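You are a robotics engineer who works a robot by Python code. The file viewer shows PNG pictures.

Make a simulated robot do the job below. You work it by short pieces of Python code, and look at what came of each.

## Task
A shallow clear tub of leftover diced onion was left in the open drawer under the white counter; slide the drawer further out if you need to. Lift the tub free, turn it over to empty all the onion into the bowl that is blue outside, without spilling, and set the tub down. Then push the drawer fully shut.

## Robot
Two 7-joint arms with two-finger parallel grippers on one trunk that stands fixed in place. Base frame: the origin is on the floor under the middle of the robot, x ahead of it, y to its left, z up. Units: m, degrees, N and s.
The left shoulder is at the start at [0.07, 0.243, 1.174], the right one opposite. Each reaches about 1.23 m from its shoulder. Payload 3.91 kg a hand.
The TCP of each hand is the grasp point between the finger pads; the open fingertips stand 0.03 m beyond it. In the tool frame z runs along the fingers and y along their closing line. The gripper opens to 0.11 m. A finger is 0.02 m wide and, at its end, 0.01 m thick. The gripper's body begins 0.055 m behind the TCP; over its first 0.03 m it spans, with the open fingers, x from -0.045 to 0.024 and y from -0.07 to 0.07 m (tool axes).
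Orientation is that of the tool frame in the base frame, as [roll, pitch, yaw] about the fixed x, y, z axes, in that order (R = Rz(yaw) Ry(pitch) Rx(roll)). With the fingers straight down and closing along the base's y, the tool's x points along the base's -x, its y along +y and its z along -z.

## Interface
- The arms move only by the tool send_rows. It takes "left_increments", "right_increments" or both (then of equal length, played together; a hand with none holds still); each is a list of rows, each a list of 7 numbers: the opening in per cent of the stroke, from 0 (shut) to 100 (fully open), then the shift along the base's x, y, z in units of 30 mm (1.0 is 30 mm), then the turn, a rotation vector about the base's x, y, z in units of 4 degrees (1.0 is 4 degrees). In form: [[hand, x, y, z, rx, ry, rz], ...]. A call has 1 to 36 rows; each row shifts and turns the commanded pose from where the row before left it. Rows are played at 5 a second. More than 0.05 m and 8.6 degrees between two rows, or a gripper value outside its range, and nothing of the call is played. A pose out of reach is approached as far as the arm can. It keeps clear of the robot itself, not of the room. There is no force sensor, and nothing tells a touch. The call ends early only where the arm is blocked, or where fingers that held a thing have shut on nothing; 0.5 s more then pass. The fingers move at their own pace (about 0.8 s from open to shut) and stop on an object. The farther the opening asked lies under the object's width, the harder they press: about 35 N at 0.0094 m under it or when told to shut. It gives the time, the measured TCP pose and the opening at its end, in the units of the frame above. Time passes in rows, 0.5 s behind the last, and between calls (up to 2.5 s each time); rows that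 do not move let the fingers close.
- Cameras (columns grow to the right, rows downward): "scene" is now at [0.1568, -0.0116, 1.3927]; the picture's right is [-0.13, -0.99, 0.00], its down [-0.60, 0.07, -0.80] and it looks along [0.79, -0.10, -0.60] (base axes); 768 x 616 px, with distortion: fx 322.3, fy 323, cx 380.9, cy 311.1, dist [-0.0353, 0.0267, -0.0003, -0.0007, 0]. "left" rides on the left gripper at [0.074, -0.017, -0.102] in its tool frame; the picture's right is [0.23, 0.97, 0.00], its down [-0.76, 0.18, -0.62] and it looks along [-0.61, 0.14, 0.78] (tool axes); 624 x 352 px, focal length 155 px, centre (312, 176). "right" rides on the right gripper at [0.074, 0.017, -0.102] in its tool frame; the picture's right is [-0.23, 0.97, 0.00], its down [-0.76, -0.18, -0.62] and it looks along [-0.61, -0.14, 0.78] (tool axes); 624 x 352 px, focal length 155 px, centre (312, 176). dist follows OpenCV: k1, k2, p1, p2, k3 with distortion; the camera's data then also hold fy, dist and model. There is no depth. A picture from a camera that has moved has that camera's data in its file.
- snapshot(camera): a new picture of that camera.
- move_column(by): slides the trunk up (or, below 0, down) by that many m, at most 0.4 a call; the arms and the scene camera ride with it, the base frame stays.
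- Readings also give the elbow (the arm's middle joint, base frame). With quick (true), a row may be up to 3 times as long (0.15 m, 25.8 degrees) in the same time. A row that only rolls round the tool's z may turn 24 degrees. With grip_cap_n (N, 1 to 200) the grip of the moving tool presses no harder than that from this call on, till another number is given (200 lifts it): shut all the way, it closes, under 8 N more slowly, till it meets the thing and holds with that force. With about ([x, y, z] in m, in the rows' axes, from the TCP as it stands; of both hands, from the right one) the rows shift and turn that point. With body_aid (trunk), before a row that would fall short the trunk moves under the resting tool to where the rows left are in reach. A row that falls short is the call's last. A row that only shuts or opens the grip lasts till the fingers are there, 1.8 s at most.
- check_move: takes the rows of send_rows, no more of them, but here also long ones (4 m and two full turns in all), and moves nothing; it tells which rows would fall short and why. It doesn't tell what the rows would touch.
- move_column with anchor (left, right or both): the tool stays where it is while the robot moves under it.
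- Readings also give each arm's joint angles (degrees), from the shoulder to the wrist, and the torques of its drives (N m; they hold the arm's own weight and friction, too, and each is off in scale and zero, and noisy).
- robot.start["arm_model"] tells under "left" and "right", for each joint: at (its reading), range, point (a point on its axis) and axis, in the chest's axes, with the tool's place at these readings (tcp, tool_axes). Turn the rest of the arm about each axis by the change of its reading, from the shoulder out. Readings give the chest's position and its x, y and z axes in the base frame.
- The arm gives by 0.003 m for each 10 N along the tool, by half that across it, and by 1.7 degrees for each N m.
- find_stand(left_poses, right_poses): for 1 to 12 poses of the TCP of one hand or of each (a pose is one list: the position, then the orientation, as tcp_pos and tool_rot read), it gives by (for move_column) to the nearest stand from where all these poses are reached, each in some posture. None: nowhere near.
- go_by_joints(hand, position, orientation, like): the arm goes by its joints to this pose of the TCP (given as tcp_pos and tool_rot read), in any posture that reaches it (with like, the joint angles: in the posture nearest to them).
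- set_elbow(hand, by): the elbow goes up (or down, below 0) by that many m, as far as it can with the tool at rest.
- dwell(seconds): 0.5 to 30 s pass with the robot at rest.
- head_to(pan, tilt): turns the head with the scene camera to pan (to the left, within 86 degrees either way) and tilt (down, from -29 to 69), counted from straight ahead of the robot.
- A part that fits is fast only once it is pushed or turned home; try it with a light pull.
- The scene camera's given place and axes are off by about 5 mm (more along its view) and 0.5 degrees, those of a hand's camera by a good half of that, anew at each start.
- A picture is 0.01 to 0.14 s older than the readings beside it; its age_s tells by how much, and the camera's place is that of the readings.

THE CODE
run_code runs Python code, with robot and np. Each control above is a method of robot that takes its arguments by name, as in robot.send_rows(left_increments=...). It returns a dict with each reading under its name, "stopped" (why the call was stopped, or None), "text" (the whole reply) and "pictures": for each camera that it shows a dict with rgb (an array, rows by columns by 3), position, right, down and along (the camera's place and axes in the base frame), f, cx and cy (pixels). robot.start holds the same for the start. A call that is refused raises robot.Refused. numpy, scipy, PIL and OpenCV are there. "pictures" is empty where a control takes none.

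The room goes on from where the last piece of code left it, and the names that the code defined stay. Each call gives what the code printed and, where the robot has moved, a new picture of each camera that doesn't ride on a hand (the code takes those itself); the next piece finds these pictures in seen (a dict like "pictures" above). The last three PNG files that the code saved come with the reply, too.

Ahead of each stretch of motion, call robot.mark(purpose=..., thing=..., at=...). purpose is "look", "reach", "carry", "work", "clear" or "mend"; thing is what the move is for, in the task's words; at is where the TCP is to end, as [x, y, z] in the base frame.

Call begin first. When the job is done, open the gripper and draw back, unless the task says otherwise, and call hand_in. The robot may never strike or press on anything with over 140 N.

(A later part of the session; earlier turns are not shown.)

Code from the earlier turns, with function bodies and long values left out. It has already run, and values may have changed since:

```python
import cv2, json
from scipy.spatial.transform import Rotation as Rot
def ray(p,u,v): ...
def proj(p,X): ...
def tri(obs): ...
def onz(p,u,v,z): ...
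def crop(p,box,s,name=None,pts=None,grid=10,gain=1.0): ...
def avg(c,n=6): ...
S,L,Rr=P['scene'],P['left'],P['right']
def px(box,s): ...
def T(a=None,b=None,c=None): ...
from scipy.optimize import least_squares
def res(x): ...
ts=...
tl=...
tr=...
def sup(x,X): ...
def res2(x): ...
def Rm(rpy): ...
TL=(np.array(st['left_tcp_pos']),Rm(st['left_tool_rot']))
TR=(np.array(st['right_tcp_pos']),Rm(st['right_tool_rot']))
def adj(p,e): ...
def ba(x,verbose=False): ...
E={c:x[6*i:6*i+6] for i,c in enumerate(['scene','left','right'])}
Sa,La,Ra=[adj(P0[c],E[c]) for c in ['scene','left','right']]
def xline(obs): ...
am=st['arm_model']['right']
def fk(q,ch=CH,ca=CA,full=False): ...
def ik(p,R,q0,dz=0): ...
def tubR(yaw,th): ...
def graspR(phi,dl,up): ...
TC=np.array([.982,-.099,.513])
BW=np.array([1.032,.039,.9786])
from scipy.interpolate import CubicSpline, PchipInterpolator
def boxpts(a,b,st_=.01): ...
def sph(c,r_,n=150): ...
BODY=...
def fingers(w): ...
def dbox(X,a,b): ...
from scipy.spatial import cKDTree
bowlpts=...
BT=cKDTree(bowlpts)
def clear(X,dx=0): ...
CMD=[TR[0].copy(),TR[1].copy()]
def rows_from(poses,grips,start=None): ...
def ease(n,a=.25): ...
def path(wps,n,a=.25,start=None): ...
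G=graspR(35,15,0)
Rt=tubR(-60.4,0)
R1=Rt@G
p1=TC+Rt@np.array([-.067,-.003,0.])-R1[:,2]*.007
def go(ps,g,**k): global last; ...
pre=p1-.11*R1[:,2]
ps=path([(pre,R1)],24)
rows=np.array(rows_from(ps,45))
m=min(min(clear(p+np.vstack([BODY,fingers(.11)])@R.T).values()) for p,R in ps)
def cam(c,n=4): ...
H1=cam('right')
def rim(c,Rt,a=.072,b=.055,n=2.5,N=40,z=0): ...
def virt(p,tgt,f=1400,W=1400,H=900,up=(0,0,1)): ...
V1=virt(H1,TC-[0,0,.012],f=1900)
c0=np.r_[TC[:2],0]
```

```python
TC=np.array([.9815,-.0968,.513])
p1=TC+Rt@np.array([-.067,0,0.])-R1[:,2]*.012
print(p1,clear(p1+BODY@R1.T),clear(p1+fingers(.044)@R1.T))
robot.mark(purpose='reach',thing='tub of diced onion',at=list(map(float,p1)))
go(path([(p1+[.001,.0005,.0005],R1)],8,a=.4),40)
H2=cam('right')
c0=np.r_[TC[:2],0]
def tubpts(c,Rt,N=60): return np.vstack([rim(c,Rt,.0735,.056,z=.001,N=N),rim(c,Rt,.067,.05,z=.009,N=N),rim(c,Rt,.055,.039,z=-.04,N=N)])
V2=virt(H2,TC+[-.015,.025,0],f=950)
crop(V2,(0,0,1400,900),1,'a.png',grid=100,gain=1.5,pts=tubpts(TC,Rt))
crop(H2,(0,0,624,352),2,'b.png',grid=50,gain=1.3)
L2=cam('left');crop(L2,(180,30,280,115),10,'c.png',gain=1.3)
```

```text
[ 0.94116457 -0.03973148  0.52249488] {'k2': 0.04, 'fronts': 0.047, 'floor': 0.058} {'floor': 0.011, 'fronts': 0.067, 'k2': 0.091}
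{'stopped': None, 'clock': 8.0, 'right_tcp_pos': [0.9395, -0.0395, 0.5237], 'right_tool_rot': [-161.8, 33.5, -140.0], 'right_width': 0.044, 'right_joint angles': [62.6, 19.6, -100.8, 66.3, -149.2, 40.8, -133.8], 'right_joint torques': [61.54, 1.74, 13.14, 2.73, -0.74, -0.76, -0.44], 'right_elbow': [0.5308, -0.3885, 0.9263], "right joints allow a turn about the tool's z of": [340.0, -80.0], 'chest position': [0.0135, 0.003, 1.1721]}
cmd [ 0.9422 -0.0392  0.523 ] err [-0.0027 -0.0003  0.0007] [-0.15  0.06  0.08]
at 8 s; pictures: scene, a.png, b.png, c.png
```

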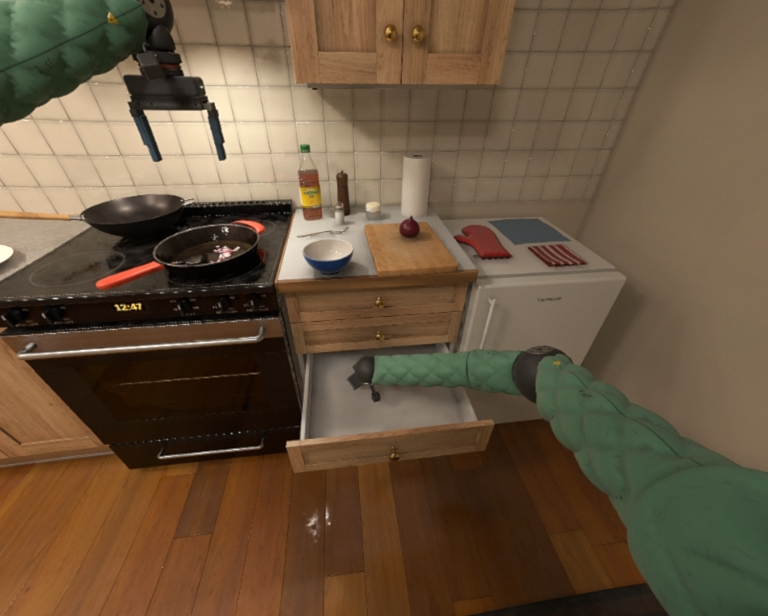

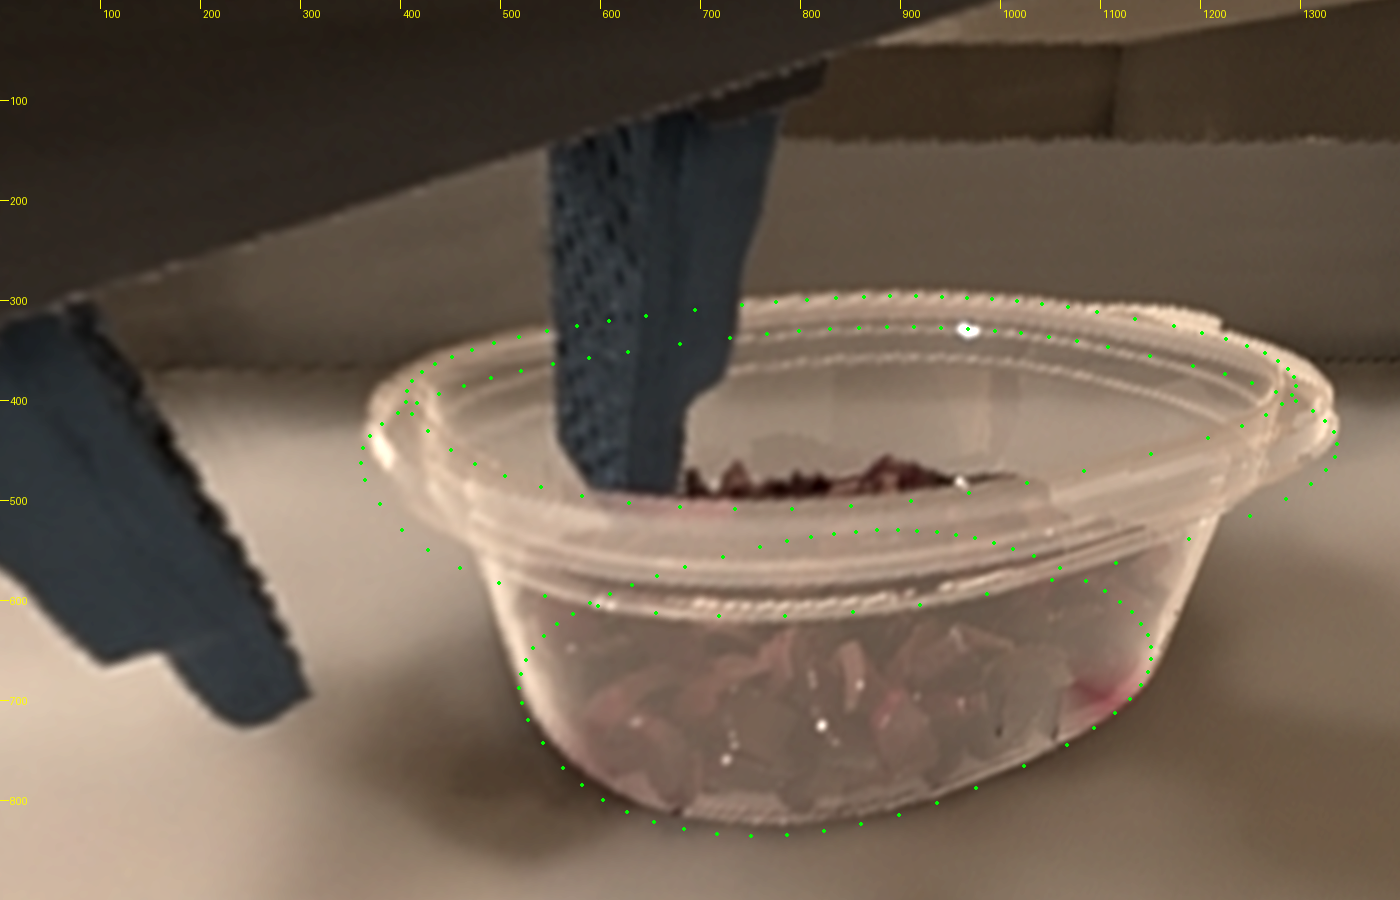

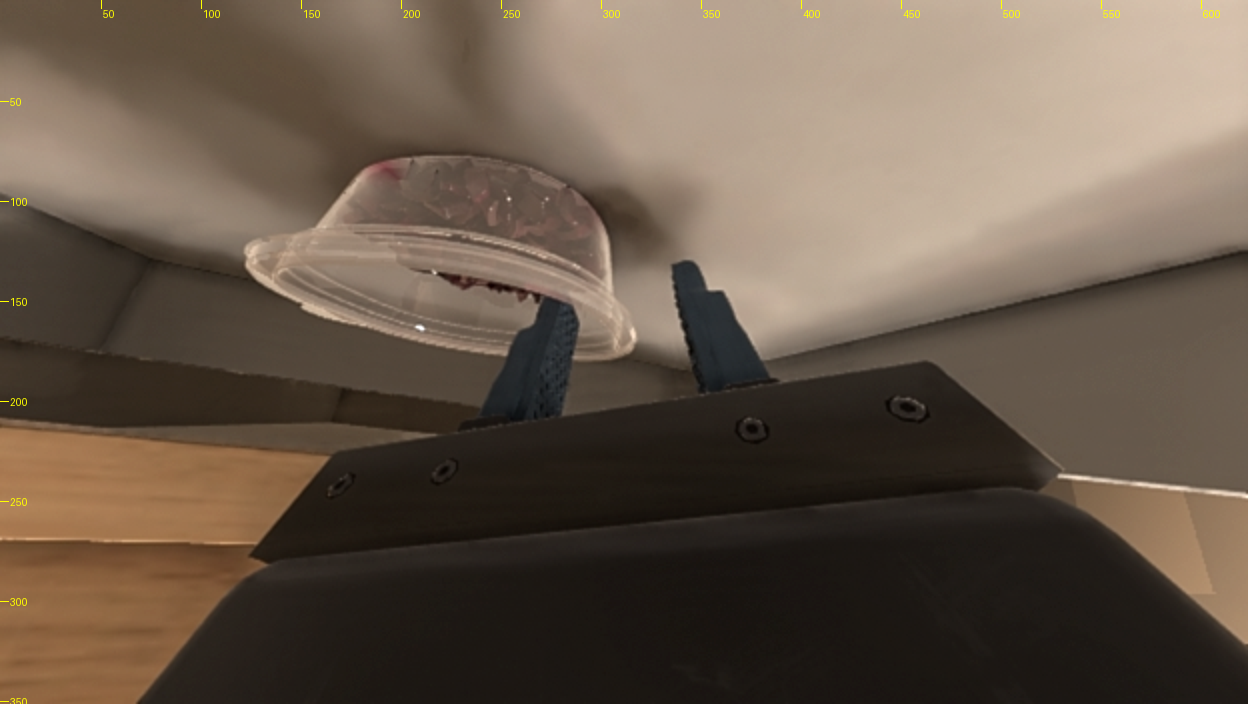

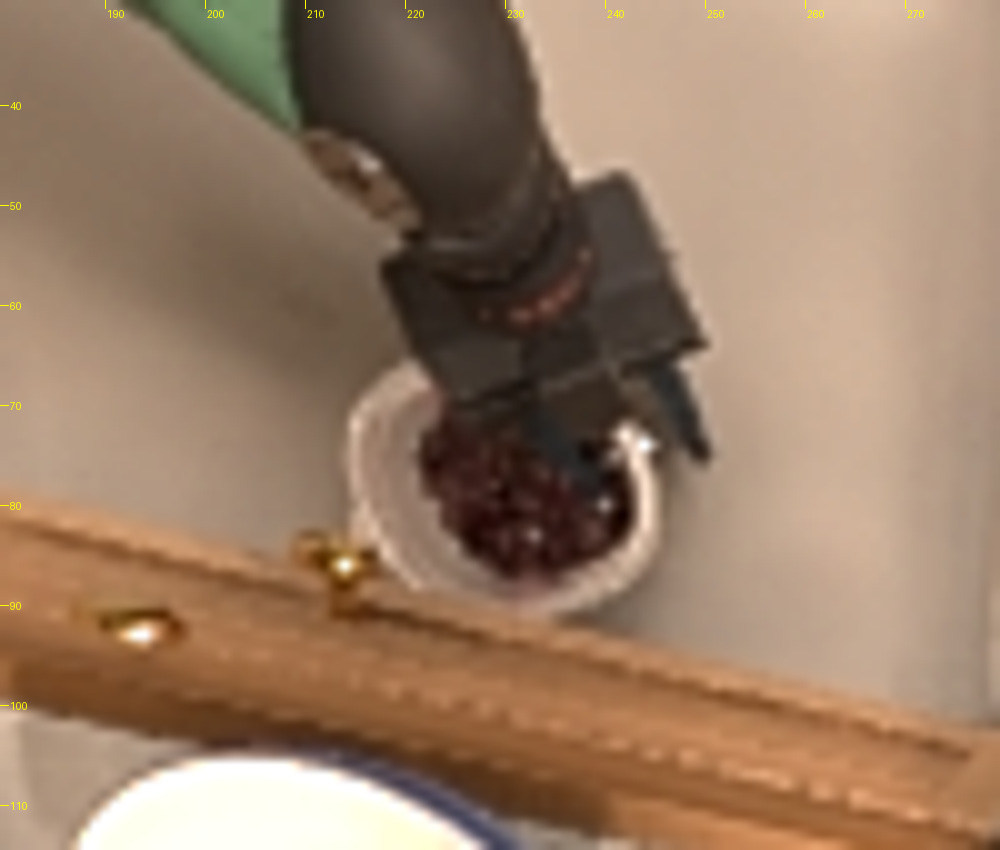

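```python
pc=CMD[0]+[.003,.0005,-.002]
robot.mark(purpose='reach',thing='tub of diced onion',at=list(map(float,pc)))
go([(pc,R1)]*7,[30,21,15,10,5,0,0],grip_cap_n=30)
H3=cam('right')
V3=virt(H3,TC+[-.015,.025,0],f=950)
crop(V3,(0,0,1400,900),1,'a.png',grid=100,gain=1.5,pts=tubpts(TC,Rt))
L2=cam('left');crop(L2,(180,30,280,115),10,'c.png',gain=1.3)
```

```text
{'stopped': None, 'clock': 10.4, 'right_tcp_pos': [0.9427, -0.0398, 0.5228], 'right_tool_rot': [-161.4, 33.8, -139.9], 'right_width': 0.0141, 'right_joint angles': [62.5, 19.3, -100.8, 65.6, -149.9, 40.4, -133.5], 'right_joint torques': [60.92, 2.87, 13.56, 1.94, -0.4, -0.57, -0.4], 'right_elbow': [0.5288, -0.3871, 0.9254], "right joints allow a turn about the tool's z of": [340.0, -70.0], 'chest position': [0.0135, 0.0031, 1.1721]}
cmd [ 0.9452 -0.0387  0.521 ] err [-0.0025 -0.0011  0.0018] [-0.21 -0.38 -0.04]
at 10 s; pictures: scene, a.png, c.png
```

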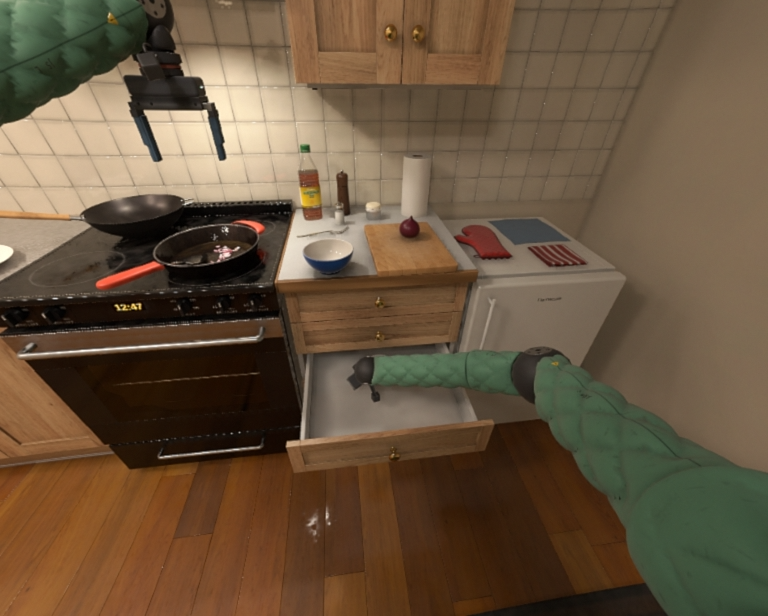

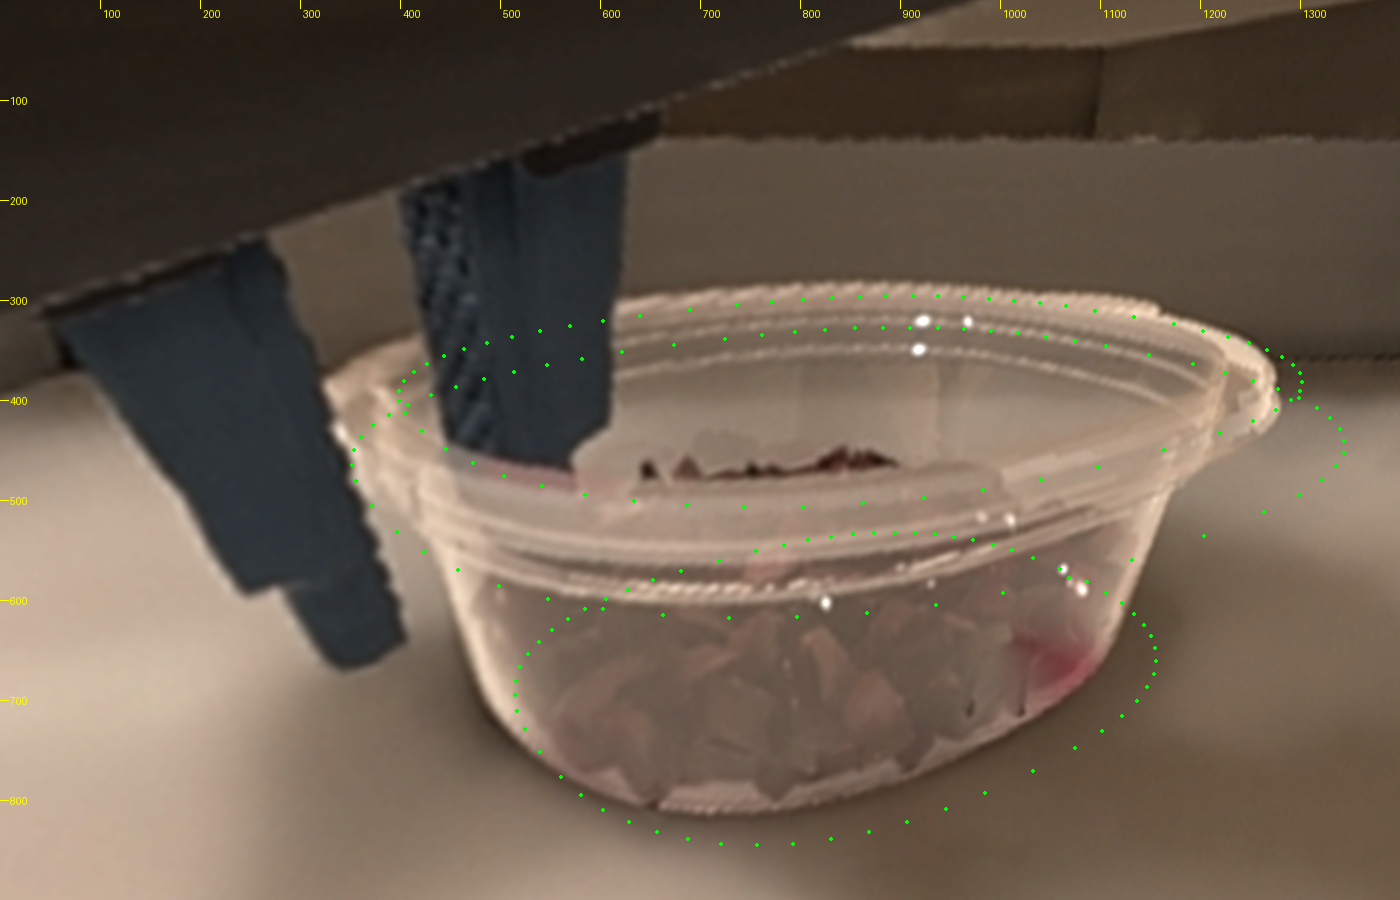

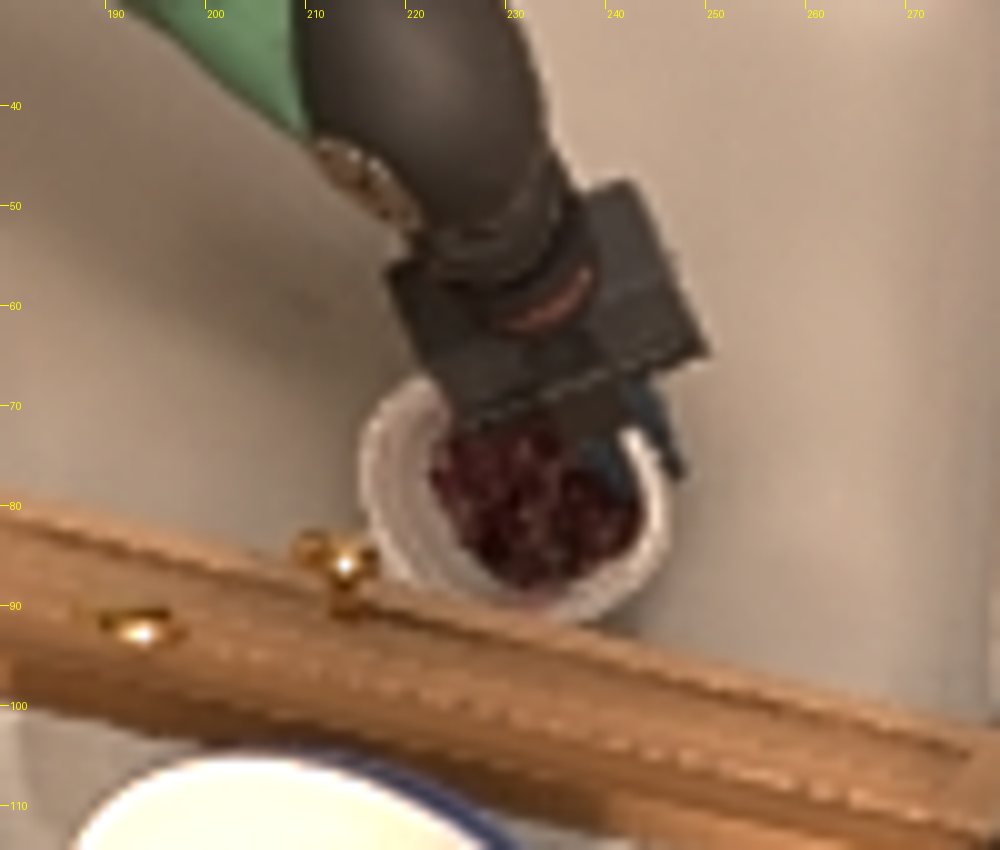

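```python
GRASP=(np.array(last['right_tcp_pos']),Rm(last['right_tool_rot']))
p0=CMD[0].copy()
offs=[(0,0,.004),(-.003,0,.013),(-.014,0,.023),(-.036,.002,.03),(-.064,.004,.035),(-.09,.007,.042),(-.107,.009,.051),(-.113,.01,.056)]
robot.mark(purpose='carry',thing='tub of diced onion',at=list(map(float,p0+offs[-1])))
go([(p0+o,R1) for o in offs],0)
H4=cam('right')
def tool(): return np.array(last['right_tcp_pos']),Rm(last['right_tool_rot'])
d=tool()[0]-GRASP[0]
V4=virt(H4,TC+d+[-.015,.025,0],f=950)
crop(V4,(0,0,1400,900),1,'a.png',grid=100,gain=1.5)
L4=cam('left');crop(L4,(160,0,280,100),9,'c.png',gain=1.3)
```

```text
{'stopped': None, 'clock': 12.5, 'right_tcp_pos': [0.8297, -0.0287, 0.5744], 'right_tool_rot': [-161.8, 33.7, -140.2], 'right_width': 0.0123, 'right_joint angles': [62.7, 27.5, -100.7, 88.5, -157.1, 53.6, -124.3], 'right_joint torques': [56.65, 3.46, 14.13, 5.18, -1.28, -0.4, -0.6], 'right_elbow': [0.5097, -0.4622, 0.9392], "right joints allow a turn about the tool's z of": [320.0, -90.0], 'chest position': [0.0131, 0.0026, 1.1721]}
cmd [ 0.8322 -0.0287  0.577 ] err [-0.0025  0.     -0.0026] [-0.02 -0.09 -0.12]
at 13 s; pictures: scene, a.png, c.png
```

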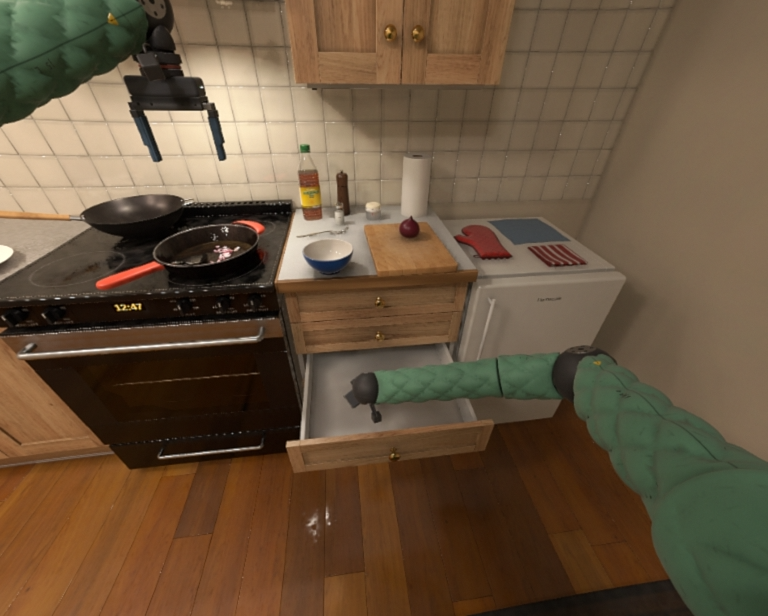

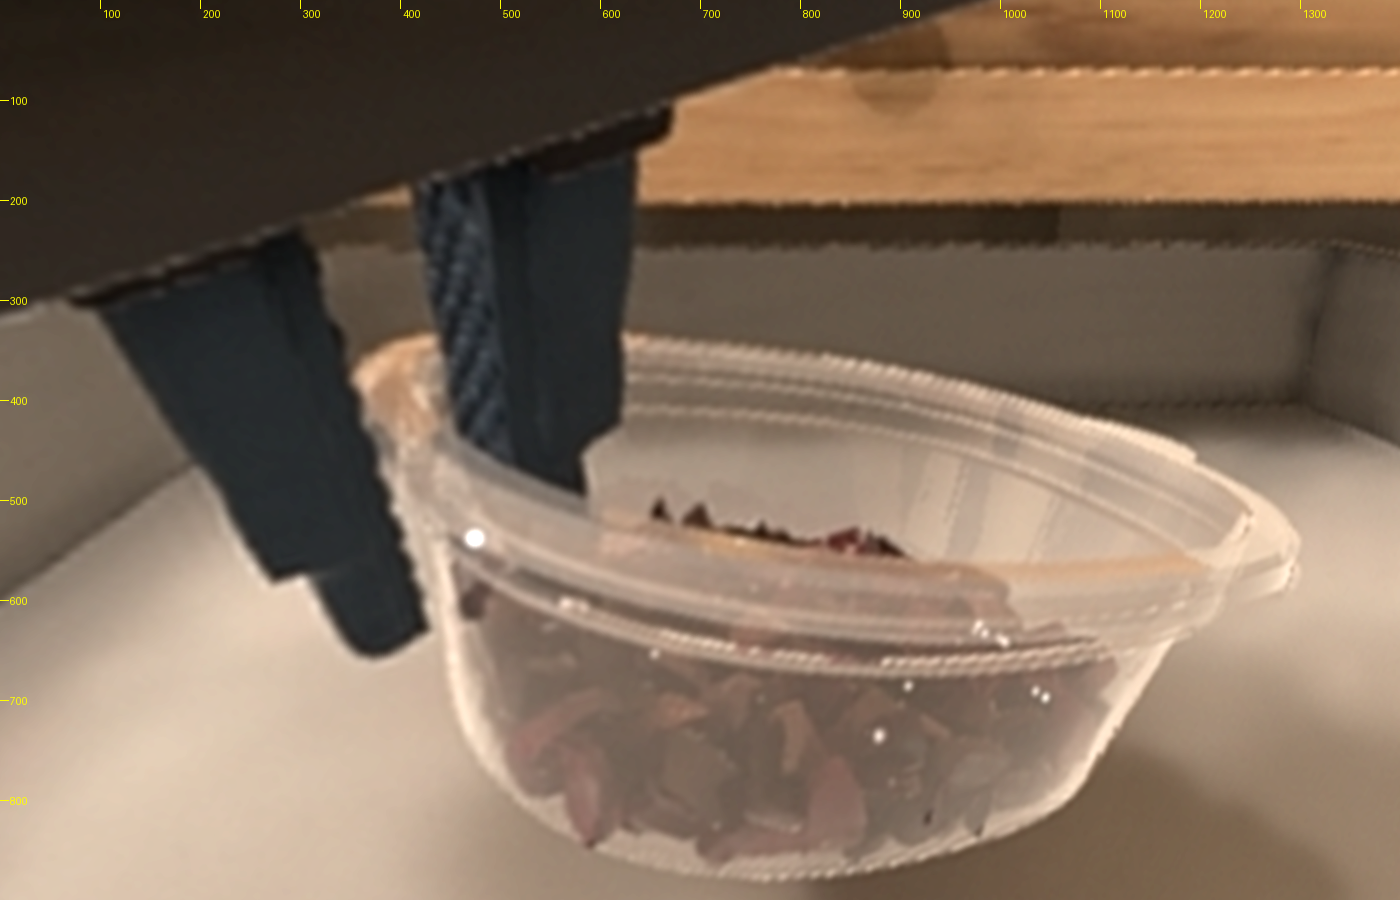

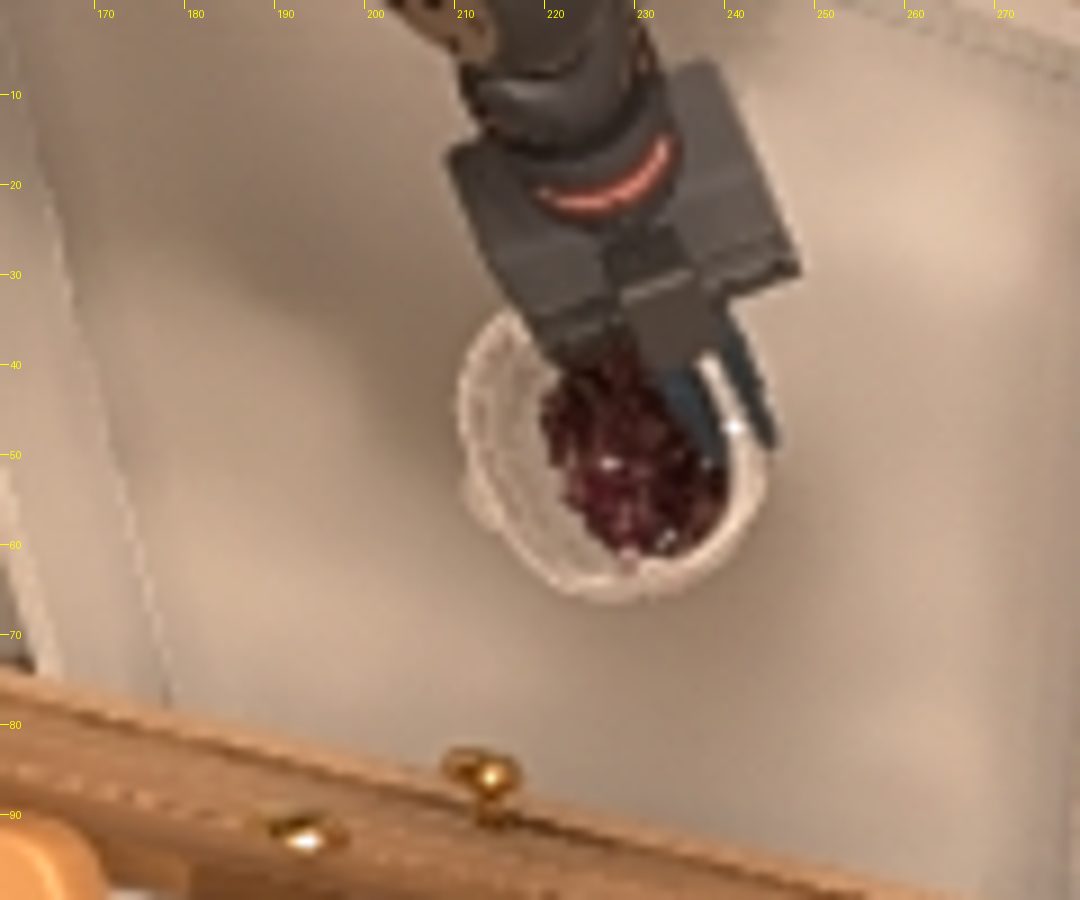

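```python
from scipy.spatial import ConvexHull
def hd(p,X,pp):
    h=ConvexHull(proj(p,X));return (np.array(pp)@h.equations[:,:2].T+h.equations[:,2]).max(1)
v1r=[(82,460),(95,380),(115,330),(200,283),(300,235),(400,200),(500,168),(600,143),(700,127),(800,118),(900,122),(1000,142),(1212,260),(1233,345),(1200,420),(1150,475),(1000,548),(900,597),(800,637),(700,672),(600,695),(500,703),(400,697),(300,672),(200,625),(130,555)]
v1b=[(335,790),(400,838),(470,862),(560,870),(650,858),(750,828),(850,782),(950,730),(1020,675)]
v2r=[(367,425),(380,385),(420,355),(480,335),(540,323),(750,299),(850,291),(950,291),(1050,298),(1260,338),(1310,365),(1335,400),(1335,440),(1290,478),(1230,508),(470,540),(600,575),(700,585),(800,585),(900,578),(1000,562),(1100,542)]
v2b=[(535,720),(580,770),(640,805),(720,822),(800,824),(900,805),(1000,772),(1080,735),(1140,692)]
v4r=[(355,375),(385,345),(430,333),(630,333),(700,337),(800,349),(900,368),(1000,395),(1230,478),(1280,515),(1300,545),(1295,582),(1240,615),(1180,640),(450,555),(550,597),(700,630),(800,645),(900,652),(1000,652)]
v4b=[(462,730),(500,790),(570,843),(660,872),(770,881),(870,872),(970,845),(1050,810)]
# tub frame: origin at the centre of the top of the rim
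def shape(sh,N=120):
    a,b,n,h1,w,ab,bb,H=sh;I=np.eye(3);o=np.zeros(3)
    return np.vstack([rim(o,I,a,b,n,N,-h1),rim(o,I,a-w,b-w,n,N,0)]),np.vstack([rim(o,I,ab,bb,n,N,-H+.003),rim(o,I,ab-.003,bb-.003,n,N,-H)])
def f(x):
    R=tubR(x[3],0);A,B=shape(x[4:]);A=x[:3]+A@R.T;B=x[:3]+B@R.T
    return np.r_[hd(V1,A,v1r)/7,hd(V1,B,v1b)/7,hd(V2,A,v2r)/4,hd(V2,B,v2b)/4,hd(Sa,A,ts)/1.5,hd(La,A,tl)/1.5,hd(Ra,A,tr)/1.5]
F=least_squares(f,[.9815,-.0968,.522,-60,.073,.056,2.5,.006,.003,.055,.039,.048],x_scale=[.001]*3+[1,.001,.001,.1]+[.001]*5)
print(F.x.round(4),np.sqrt(np.mean(F.fun**2)));SH=F.x[4:];T0=F.x[:4];A0,B0=shape(SH)
l4=px((160,0),9);l4p=[l4(*q) for q in [(505,312),(470,345),(458,410),(465,460),(515,550),(560,590),(610,603),(680,585),(740,535),(767,470)]]
def fitpose(obs,c,R):
    def f(x):
        RR=Rot.from_rotvec(x[3:]).as_matrix()@R
        return np.concatenate([hd(p,c+x[:3]+X@RR.T,pp)/w for p,X,pp,w in obs])
    F=least_squares(f,np.zeros(6),x_scale=[.001]*3+[.02]*3);print('rms',np.sqrt(np.mean(F.fun**2)))
    return c+F.x[:3],Rot.from_rotvec(F.x[3:]).as_matrix()@R
c4,R4=fitpose([(V4,A0,v4r,4),(V4,B0,v4b,4),(L4,A0,l4p,1.)],T0[:3]+d,tubR(-58,10))
print(c4,Rot.from_matrix(R4).as_euler('ZYX',degrees=True))
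tp,tR=tool();g_in=R4.T@(tp-c4);G_in=R4.T@tR;print(g_in,G_in)
crop(V4,(0,0,1400,900),1,'a.png',grid=100,gain=1.5,pts=c4+np.vstack([A0,B0])@R4.T)
crop(L4,(160,0,280,100),9,'c.png',gain=1.3,pts=c4+A0[::3]@R4.T)
H5=cam('right');print(np.abs(H5['rgb'].astype(float)-H4['rgb']).mean())
crop(virt(H5,TC+d+[-.015,.025,0],f=950),(0,0,1400,900),1,'b.png',grid=100,gain=1.5,pts=c4+np.vstack([A0,B0])@R4.T)
```

```text
[ 9.77700e-01 -9.65000e-02  5.23100e-01 -5.85649e+01  7.23000e-02
  5.51000e-02  2.49410e+00  4.60000e-03  2.10000e-03  5.56000e-02
  4.10000e-02  4.66000e-02] 0.7291629558953786
rms 0.853323613499648
[ 0.86422092 -0.08330971  0.56429267] [-60.53887945  10.33225557   3.94689565]
[-0.06529309 -0.00330276 -0.00140581] [[ 0.24640418 -0.90338531  0.35097002]
 [-0.85223333 -0.02952489  0.52232809]
 [-0.46150117 -0.42781218 -0.77717013]]
2.5637944954351206
at 13 s; pictures: a.png, c.png, b.png
```

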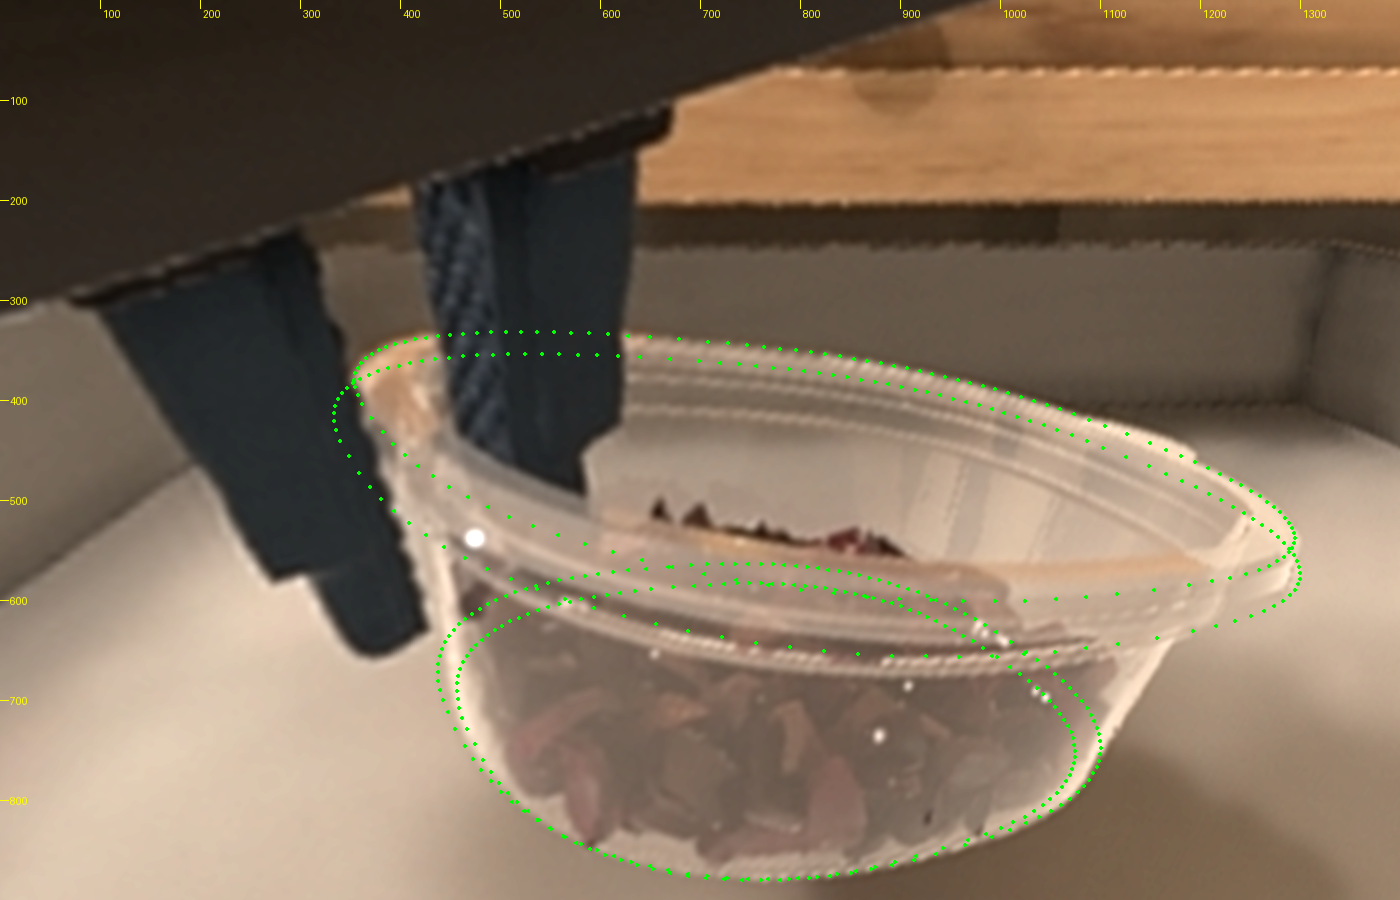

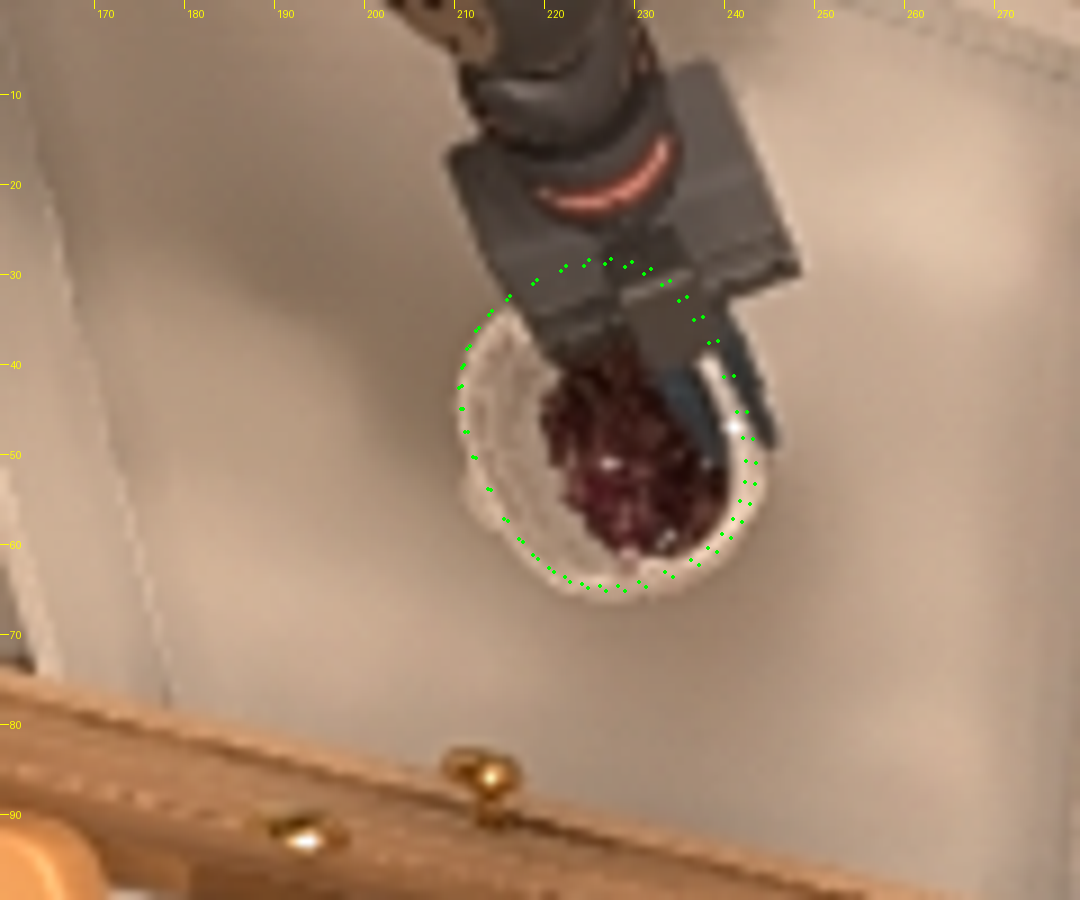

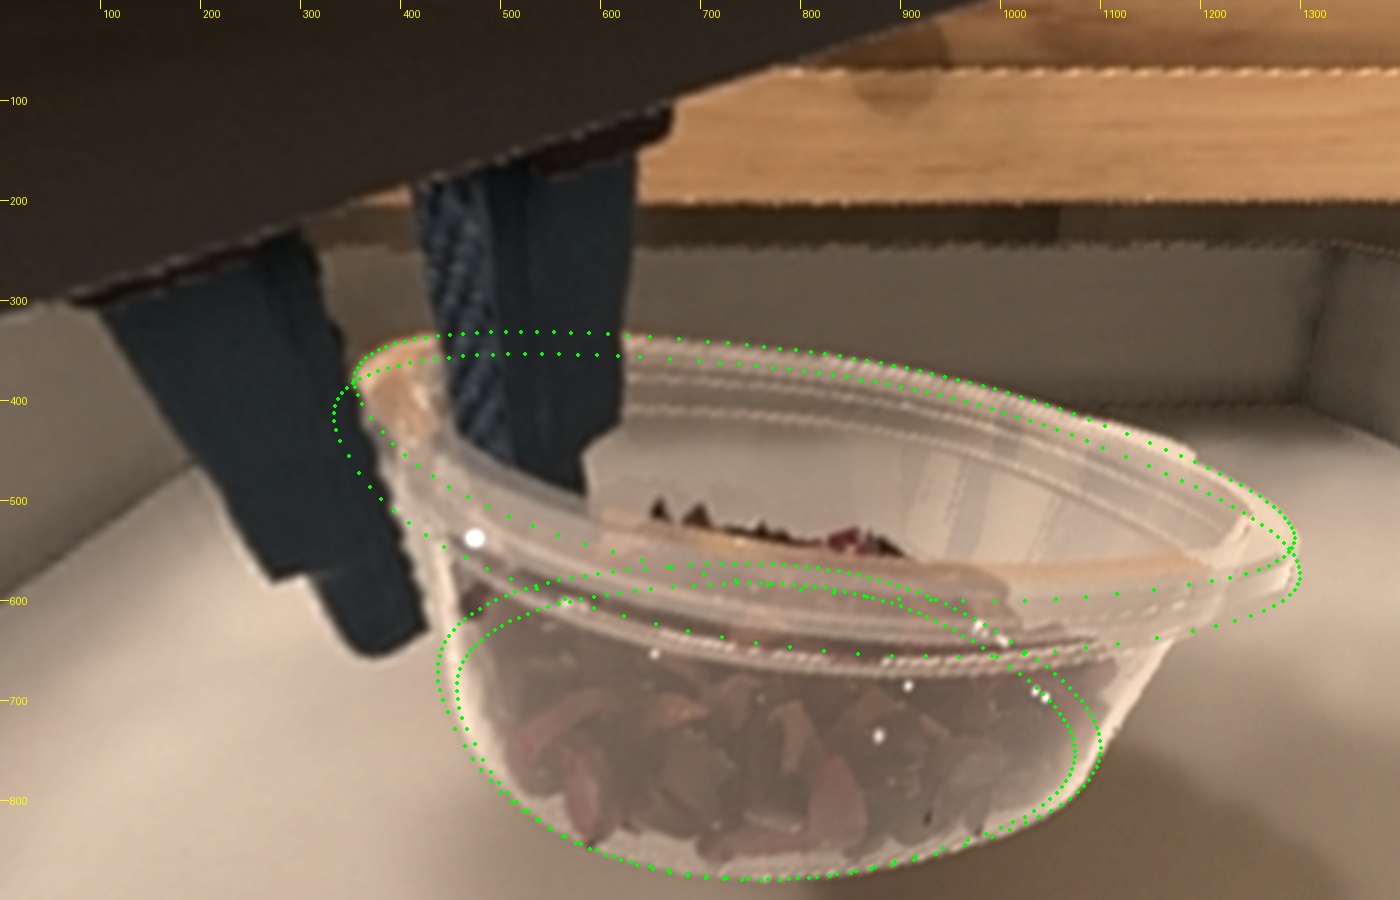

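```python
LIP=np.array([.070,0,0])
TUB=np.vstack([A0,B0]+[rim(np.zeros(3),np.eye(3),.0556+k*.008,.041+k*.007,2.5,80,-.044+k*.036) for k in np.linspace(0,1,8)]+[rim(np.zeros(3),np.eye(3),.052*k,.038*k,2.5,60,-.0466) for k in np.linspace(.1,1,9)])
LH=cKDTree(TL[0]+np.vstack([BODY,fingers(.11)])@TL[1].T)
def tp_(lip,yaw,th):
    R=tubR(yaw,th);return np.array(lip)+R@(g_in-LIP),R@G_in
def tubof(p,R):
    Rt=R@G_in.T;return p-Rt@g_in,Rt
def chk(ps,step=1):
    q=last['right_joint angles']
    for i,(p,R) in enumerate(ps):
        q,e=ik(p,R,q)
        if i%step and i!=len(ps)-1:continue
        c,Rt=tubof(p,R);Hd=p+np.vstack([BODY,fingers(.012)])@R.T
        print(i,(c+Rt@LIP).round(3),round(np.degrees(np.arccos(min(1,Rt[2,2])))),'tub',list(clear(c+TUB@Rt.T).items())[0],'hand',list(clear(Hd).items())[:2],'L',LH.query(Hd)[0].min().round(3),q.round(),round(e,1))
    r=np.array(rows_from(ps,0));print('max step',(np.linalg.norm(r[:,1:4],axis=1)*.03).max(),(np.linalg.norm(r[:,4:],axis=1)*4).max())
TH=[22,45,70,90,110,130,155]
fh=PchipInterpolator(TH,[-.012,-.012,-.014,-.017,-.02,-.028,-.04]);fz=PchipInterpolator(TH,[1.03,1.012,.992,.981,.978,.985,1.01]);fy=PchipInterpolator(TH,[-60,-63,-70,-77,-85,-94,-105])
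def pour(th):
    y=float(fy(th));h=float(fh(th));return tp_([BW[0]+h*np.cos(np.radians(y)),BW[1]+h*np.sin(np.radians(y)),float(fz(th))],y,th)
carry=path([tp_([.885,-.135,.75],-60,5),tp_([.90,-.11,.97],-58,0),tp_([.965,-.04,1.055],-58,6),pour(22)],25,a=.3)
chk(carry,2)
pp=[pour(t) for t in 22+133*ease(36,.1)]
chk(pp,3)
print(robot.check_move(right_increments=rows_from(carry[::2]+pp[1::2],0))['text'])
```

```text
0 [ 0.9   -0.143  0.557] 11 tub ('floor', 0.041) hand [('dfront', 0.024), ('floor', 0.072)] L 0.554 [  63.   27. -101.   87. -155.   53. -126.] 0.0
2 [ 0.897 -0.143  0.578] 10 tub ('floor', 0.062) hand [('dfront', 0.04), ('floor', 0.091)] L 0.536 [  64.   27. -101.   89. -154.   55. -126.] 0.0
4 [ 0.892 -0.142  0.62 ] 9 tub ('k2', 0.065) hand [('dfront', 0.077), ('floor', 0.13)] L 0.5 [  67.   28. -101.   93. -152.   59. -128.] 0.0
6 [ 0.887 -0.139  0.684] 7 tub ('k2', 0.069) hand [('dfront', 0.136), ('k1', 0.142)] L 0.448 [  71.   29. -100.   98. -148.   64. -129.] 0.0
8 [ 0.885 -0.134  0.763] 5 tub ('k1', 0.074) hand [('counter', 0.127), ('board', 0.137)] L 0.386 [  76.   30.  -99.  102. -143.   70. -132.] 0.0
10 [ 0.889 -0.128  0.846] 2 tub ('counter', 0.06) hand [('counter', 0.125), ('bowl', 0.131)] L 0.325 [  81.   30.  -97.  105. -139.   75. -134.] 0.0
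12 [ 0.895 -0.118  0.926] 0 tub ('board', 0.047) hand [('counter', 0.116), ('bowl', 0.123)] L 0.271 [  85.   30.  -95.  106. -135.   78. -137.] 0.0
14 [ 0.906 -0.102  0.993] 0 tub ('bowl', 0.054) hand [('bowl', 0.095), ('counter', 0.128)] L 0.221 [  89.   28.  -93.  105. -130.   81. -140.] 0.0
16 [ 0.944 -0.063  1.046] 4 tub ('bowl', 0.03) hand [('bowl', 0.081), ('counter', 0.145)] L 0.15 [  92.   23.  -89.   97. -124.   80. -144.] 0.0
18 [ 0.982 -0.019  1.053] 9 tub ('bowl', 0.031) hand [('bowl', 0.077), ('counter', 0.142)] L 0.098 [  92.   18.  -86.   88. -120.   78. -146.] 0.0
20 [1.006 0.016 1.043] 15 tub ('bowl', 0.028) hand [('bowl', 0.078), ('counter', 0.139)] L 0.067 [  90.   14.  -83.   80. -116.   75. -148.] 0.0
22 [1.021 0.041 1.034] 20 tub ('bowl', 0.024) hand [('bowl', 0.081), ('counter', 0.139)] L 0.053 [  89.   12.  -81.   75. -113.   74. -149.] 0.0
24 [1.026 0.049 1.03 ] 22 tub ('bowl', 0.022) hand [('bowl', 0.083), ('counter', 0.138)] L 0.049 [  89.   11.  -81.   73. -112.   73. -149.] 0.0
max step 0.041494689637068156 3.3802652657196433
0 [1.026 0.049 1.03 ] 23 tub ('bowl', 0.022) hand [('bowl', 0.083), ('counter', 0.139)] L 0.05 [  87.   10.  -77.   73. -115.   75. -150.] 0.0
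3 [1.026 0.049 1.023] 31 tub ('bowl', 0.021) hand [('bowl', 0.089), ('counter', 0.149)] L 0.071 [  85.   11.  -73.   72. -110.   74. -150.] 0.0
6 [1.027 0.05  1.013] 43 tub ('bowl', 0.019) hand [('bowl', 0.096), ('counter', 0.161)] L 0.091 [  83.   12.  -67.   70. -104.   71. -150.] 0.0
9 [1.027 0.05  1.003] 56 tub ('bowl', 0.018) hand [('bowl', 0.101), ('counter', 0.169)] L 0.121 [  80.   13.  -62.   68.  -98.   68. -149.] 0.0
12 [1.027 0.052 0.993] 68 tub ('bowl', 0.017) hand [('bowl', 0.104), ('counter', 0.174)] L 0.145 [  77.   14.  -57.   67.  -94.   64. -146.] 0.0
15 [1.028 0.054 0.985] 80 tub ('bowl', 0.019) hand [('bowl', 0.1), ('counter', 0.169)] L 0.177 [  73.   15.  -51.   68.  -90.   59. -144.] 0.0
18 [1.028 0.056 0.98 ] 93 tub ('bowl', 0.023) hand [('bowl', 0.083), ('board', 0.152)] L 0.213 [  68.   17.  -46.   69.  -86.   52. -142.] 0.0
21 [1.03  0.058 0.978] 105 tub ('bowl', 0.03) hand [('bowl', 0.066), ('board', 0.125)] L 0.249 [  62.   17.  -41.   71.  -83.   45. -140.] 0.0
24 [1.031 0.061 0.979] 117 tub ('bowl', 0.033) hand [('bowl', 0.051), ('board', 0.097)] L 0.28 [  56.   17.  -36.   74.  -81.   36. -140.] 0.0
27 [1.034 0.067 0.985] 129 tub ('bowl', 0.034) hand [('bowl', 0.035), ('board', 0.065)] L 0.297 [  50.   14.  -29.   77.  -77.   28. -143.] 0.0
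30 [1.037 0.072 0.994] 142 tub ('bowl', 0.037) hand [('bowl', 0.021), ('board', 0.036)] L 0.31 [  43.    8.  -21.   79.  -73.   23. -151.] 0.0
33 [1.041 0.077 1.007] 153 tub ('bowl', 0.043) hand [('bowl', 0.009), ('board', 0.022)] L 0.316 [  38.   -1.  -10.   80.  -67.   23. -163.] 0.0
35 [1.042 0.078 1.01 ] 155 tub ('bowl', 0.045) hand [('bowl', 0.007), ('board', 0.023)] L 0.316 [  37.   -3.   -8.   80.  -66.   24. -166.] 0.0
max step 0.551322197871129 12.816673220818327
every row is in reach
at 13 s; pictures: scene
```

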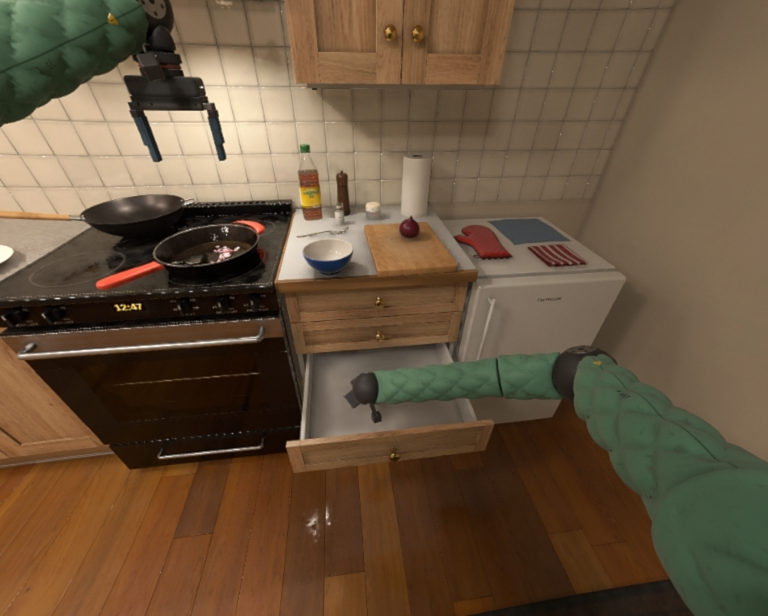

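```python
fy=PchipInterpolator(TH,[-53,-59,-68,-76,-85,-94,-105]);fz=PchipInterpolator(TH,[1.034,1.014,.993,.982,.979,.988,1.022])
carry=path([tp_([.885,-.135,.75],-60,5),tp_([.90,-.11,.98],-56,0),tp_([.965,-.04,1.062],-54,6),pour(22)],26,a=.3)
chk(carry,3)
robot.mark(purpose='carry',thing='tub of diced onion',at=list(map(float,carry[-1][0])))
go(carry,0)
def look(f=800,off=(0,0,-.04)):
    global Hh,Vh,Sh,Lh
    Hh=cam('right');Sh=cam('scene');Lh=cam('left')
    c,R=tubof(*tool());X=c+np.vstack([A0,B0])[::3]@R.T
    bw=rim(BW,np.eye(3),.0744,.0744,2,50)
    Vh=virt(Hh,c+off,f=f)
    crop(Vh,(0,0,1400,900),1,'a.png',grid=100,gain=1.2,pts=np.vstack([X,bw]))
    crop(Sh,(260,160,420,300),8,'b.png',grid=20,gain=1.2,pts=np.vstack([X[:40],bw]))
    crop(Lh,(100,40,300,180),6,'c.png',grid=20,pts=np.vstack([X[:40],bw]))
look()
```

```text
0 [ 0.9   -0.143  0.557] 11 tub ('floor', 0.04) hand [('dfront', 0.024), ('floor', 0.072)] L 0.554 [  63.   27. -101.   87. -155.   53. -126.] 0.0
3 [ 0.895 -0.142  0.593] 10 tub ('k2', 0.075) hand [('dfront', 0.053), ('floor', 0.105)] L 0.523 [  65.   28. -101.   90. -153.   56. -127.] 0.0
6 [ 0.887 -0.139  0.674] 7 tub ('k2', 0.066) hand [('dfront', 0.127), ('k1', 0.142)] L 0.456 [  70.   29. -100.   97. -149.   64. -129.] 0.0
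9 [ 0.886 -0.133  0.787] 4 tub ('k1', 0.067) hand [('counter', 0.127), ('board', 0.133)] L 0.367 [  77.   30.  -98.  103. -142.   71. -133.] 0.0
12 [ 0.893 -0.122  0.906] 1 tub ('board', 0.049) hand [('counter', 0.12), ('bowl', 0.126)] L 0.288 [  84.   30.  -96.  107. -136.   77. -137.] 0.0
15 [ 0.908 -0.101  1.006] 0 tub ('bowl', 0.058) hand [('bowl', 0.1), ('counter', 0.138)] L 0.223 [  90.   29.  -92.  106. -129.   80. -142.] 0.0
18 [ 0.967 -0.038  1.062] 6 tub ('bowl', 0.04) hand [('bowl', 0.089), ('counter', 0.155)] L 0.132 [  92.   22.  -87.   94. -120.   77. -149.] 0.0
21 [1.006 0.017 1.047] 16 tub ('bowl', 0.031) hand [('bowl', 0.083), ('counter', 0.147)] L 0.085 [  91.   16.  -83.   83. -113.   73. -153.] 0.0
24 [1.024 0.046 1.035] 22 tub ('bowl', 0.026) hand [('bowl', 0.086), ('counter', 0.144)] L 0.068 [  89.   13.  -81.   77. -109.   71. -155.] 0.0
25 [1.025 0.049 1.034] 22 tub ('bowl', 0.026) hand [('bowl', 0.086), ('counter', 0.144)] L 0.068 [  89.   13.  -81.   76. -109.   71. -155.] 0.0
max step 0.04038071897189149 3.3345958865917242
{'stopped': None, 'clock': 18.3, 'right_tcp_pos': [0.9437, 0.1468, 1.0844], 'right_tool_rot': [-176.2, 31.2, -139.3], 'right_width': 0.0125, 'right_joint angles': [90.0, 14.4, -80.8, 79.3, -108.9, 71.7, -153.5], 'right_joint torques': [70.76, 1.4, 17.04, 1.14, -0.97, -0.77, -0.51], 'right_elbow': [0.6071, -0.3413, 1.1787], "right joints allow a turn about the tool's z of": [350.0, -20.0], 'chest position': [0.0144, 0.0044, 1.1723]}
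cmd [0.9463 0.1472 1.0834] err [-0.0026 -0.0004  0.001 ] [-0.02  0.17  0.03]
at 18 s; pictures: scene, a.png, b.png, c.png
```

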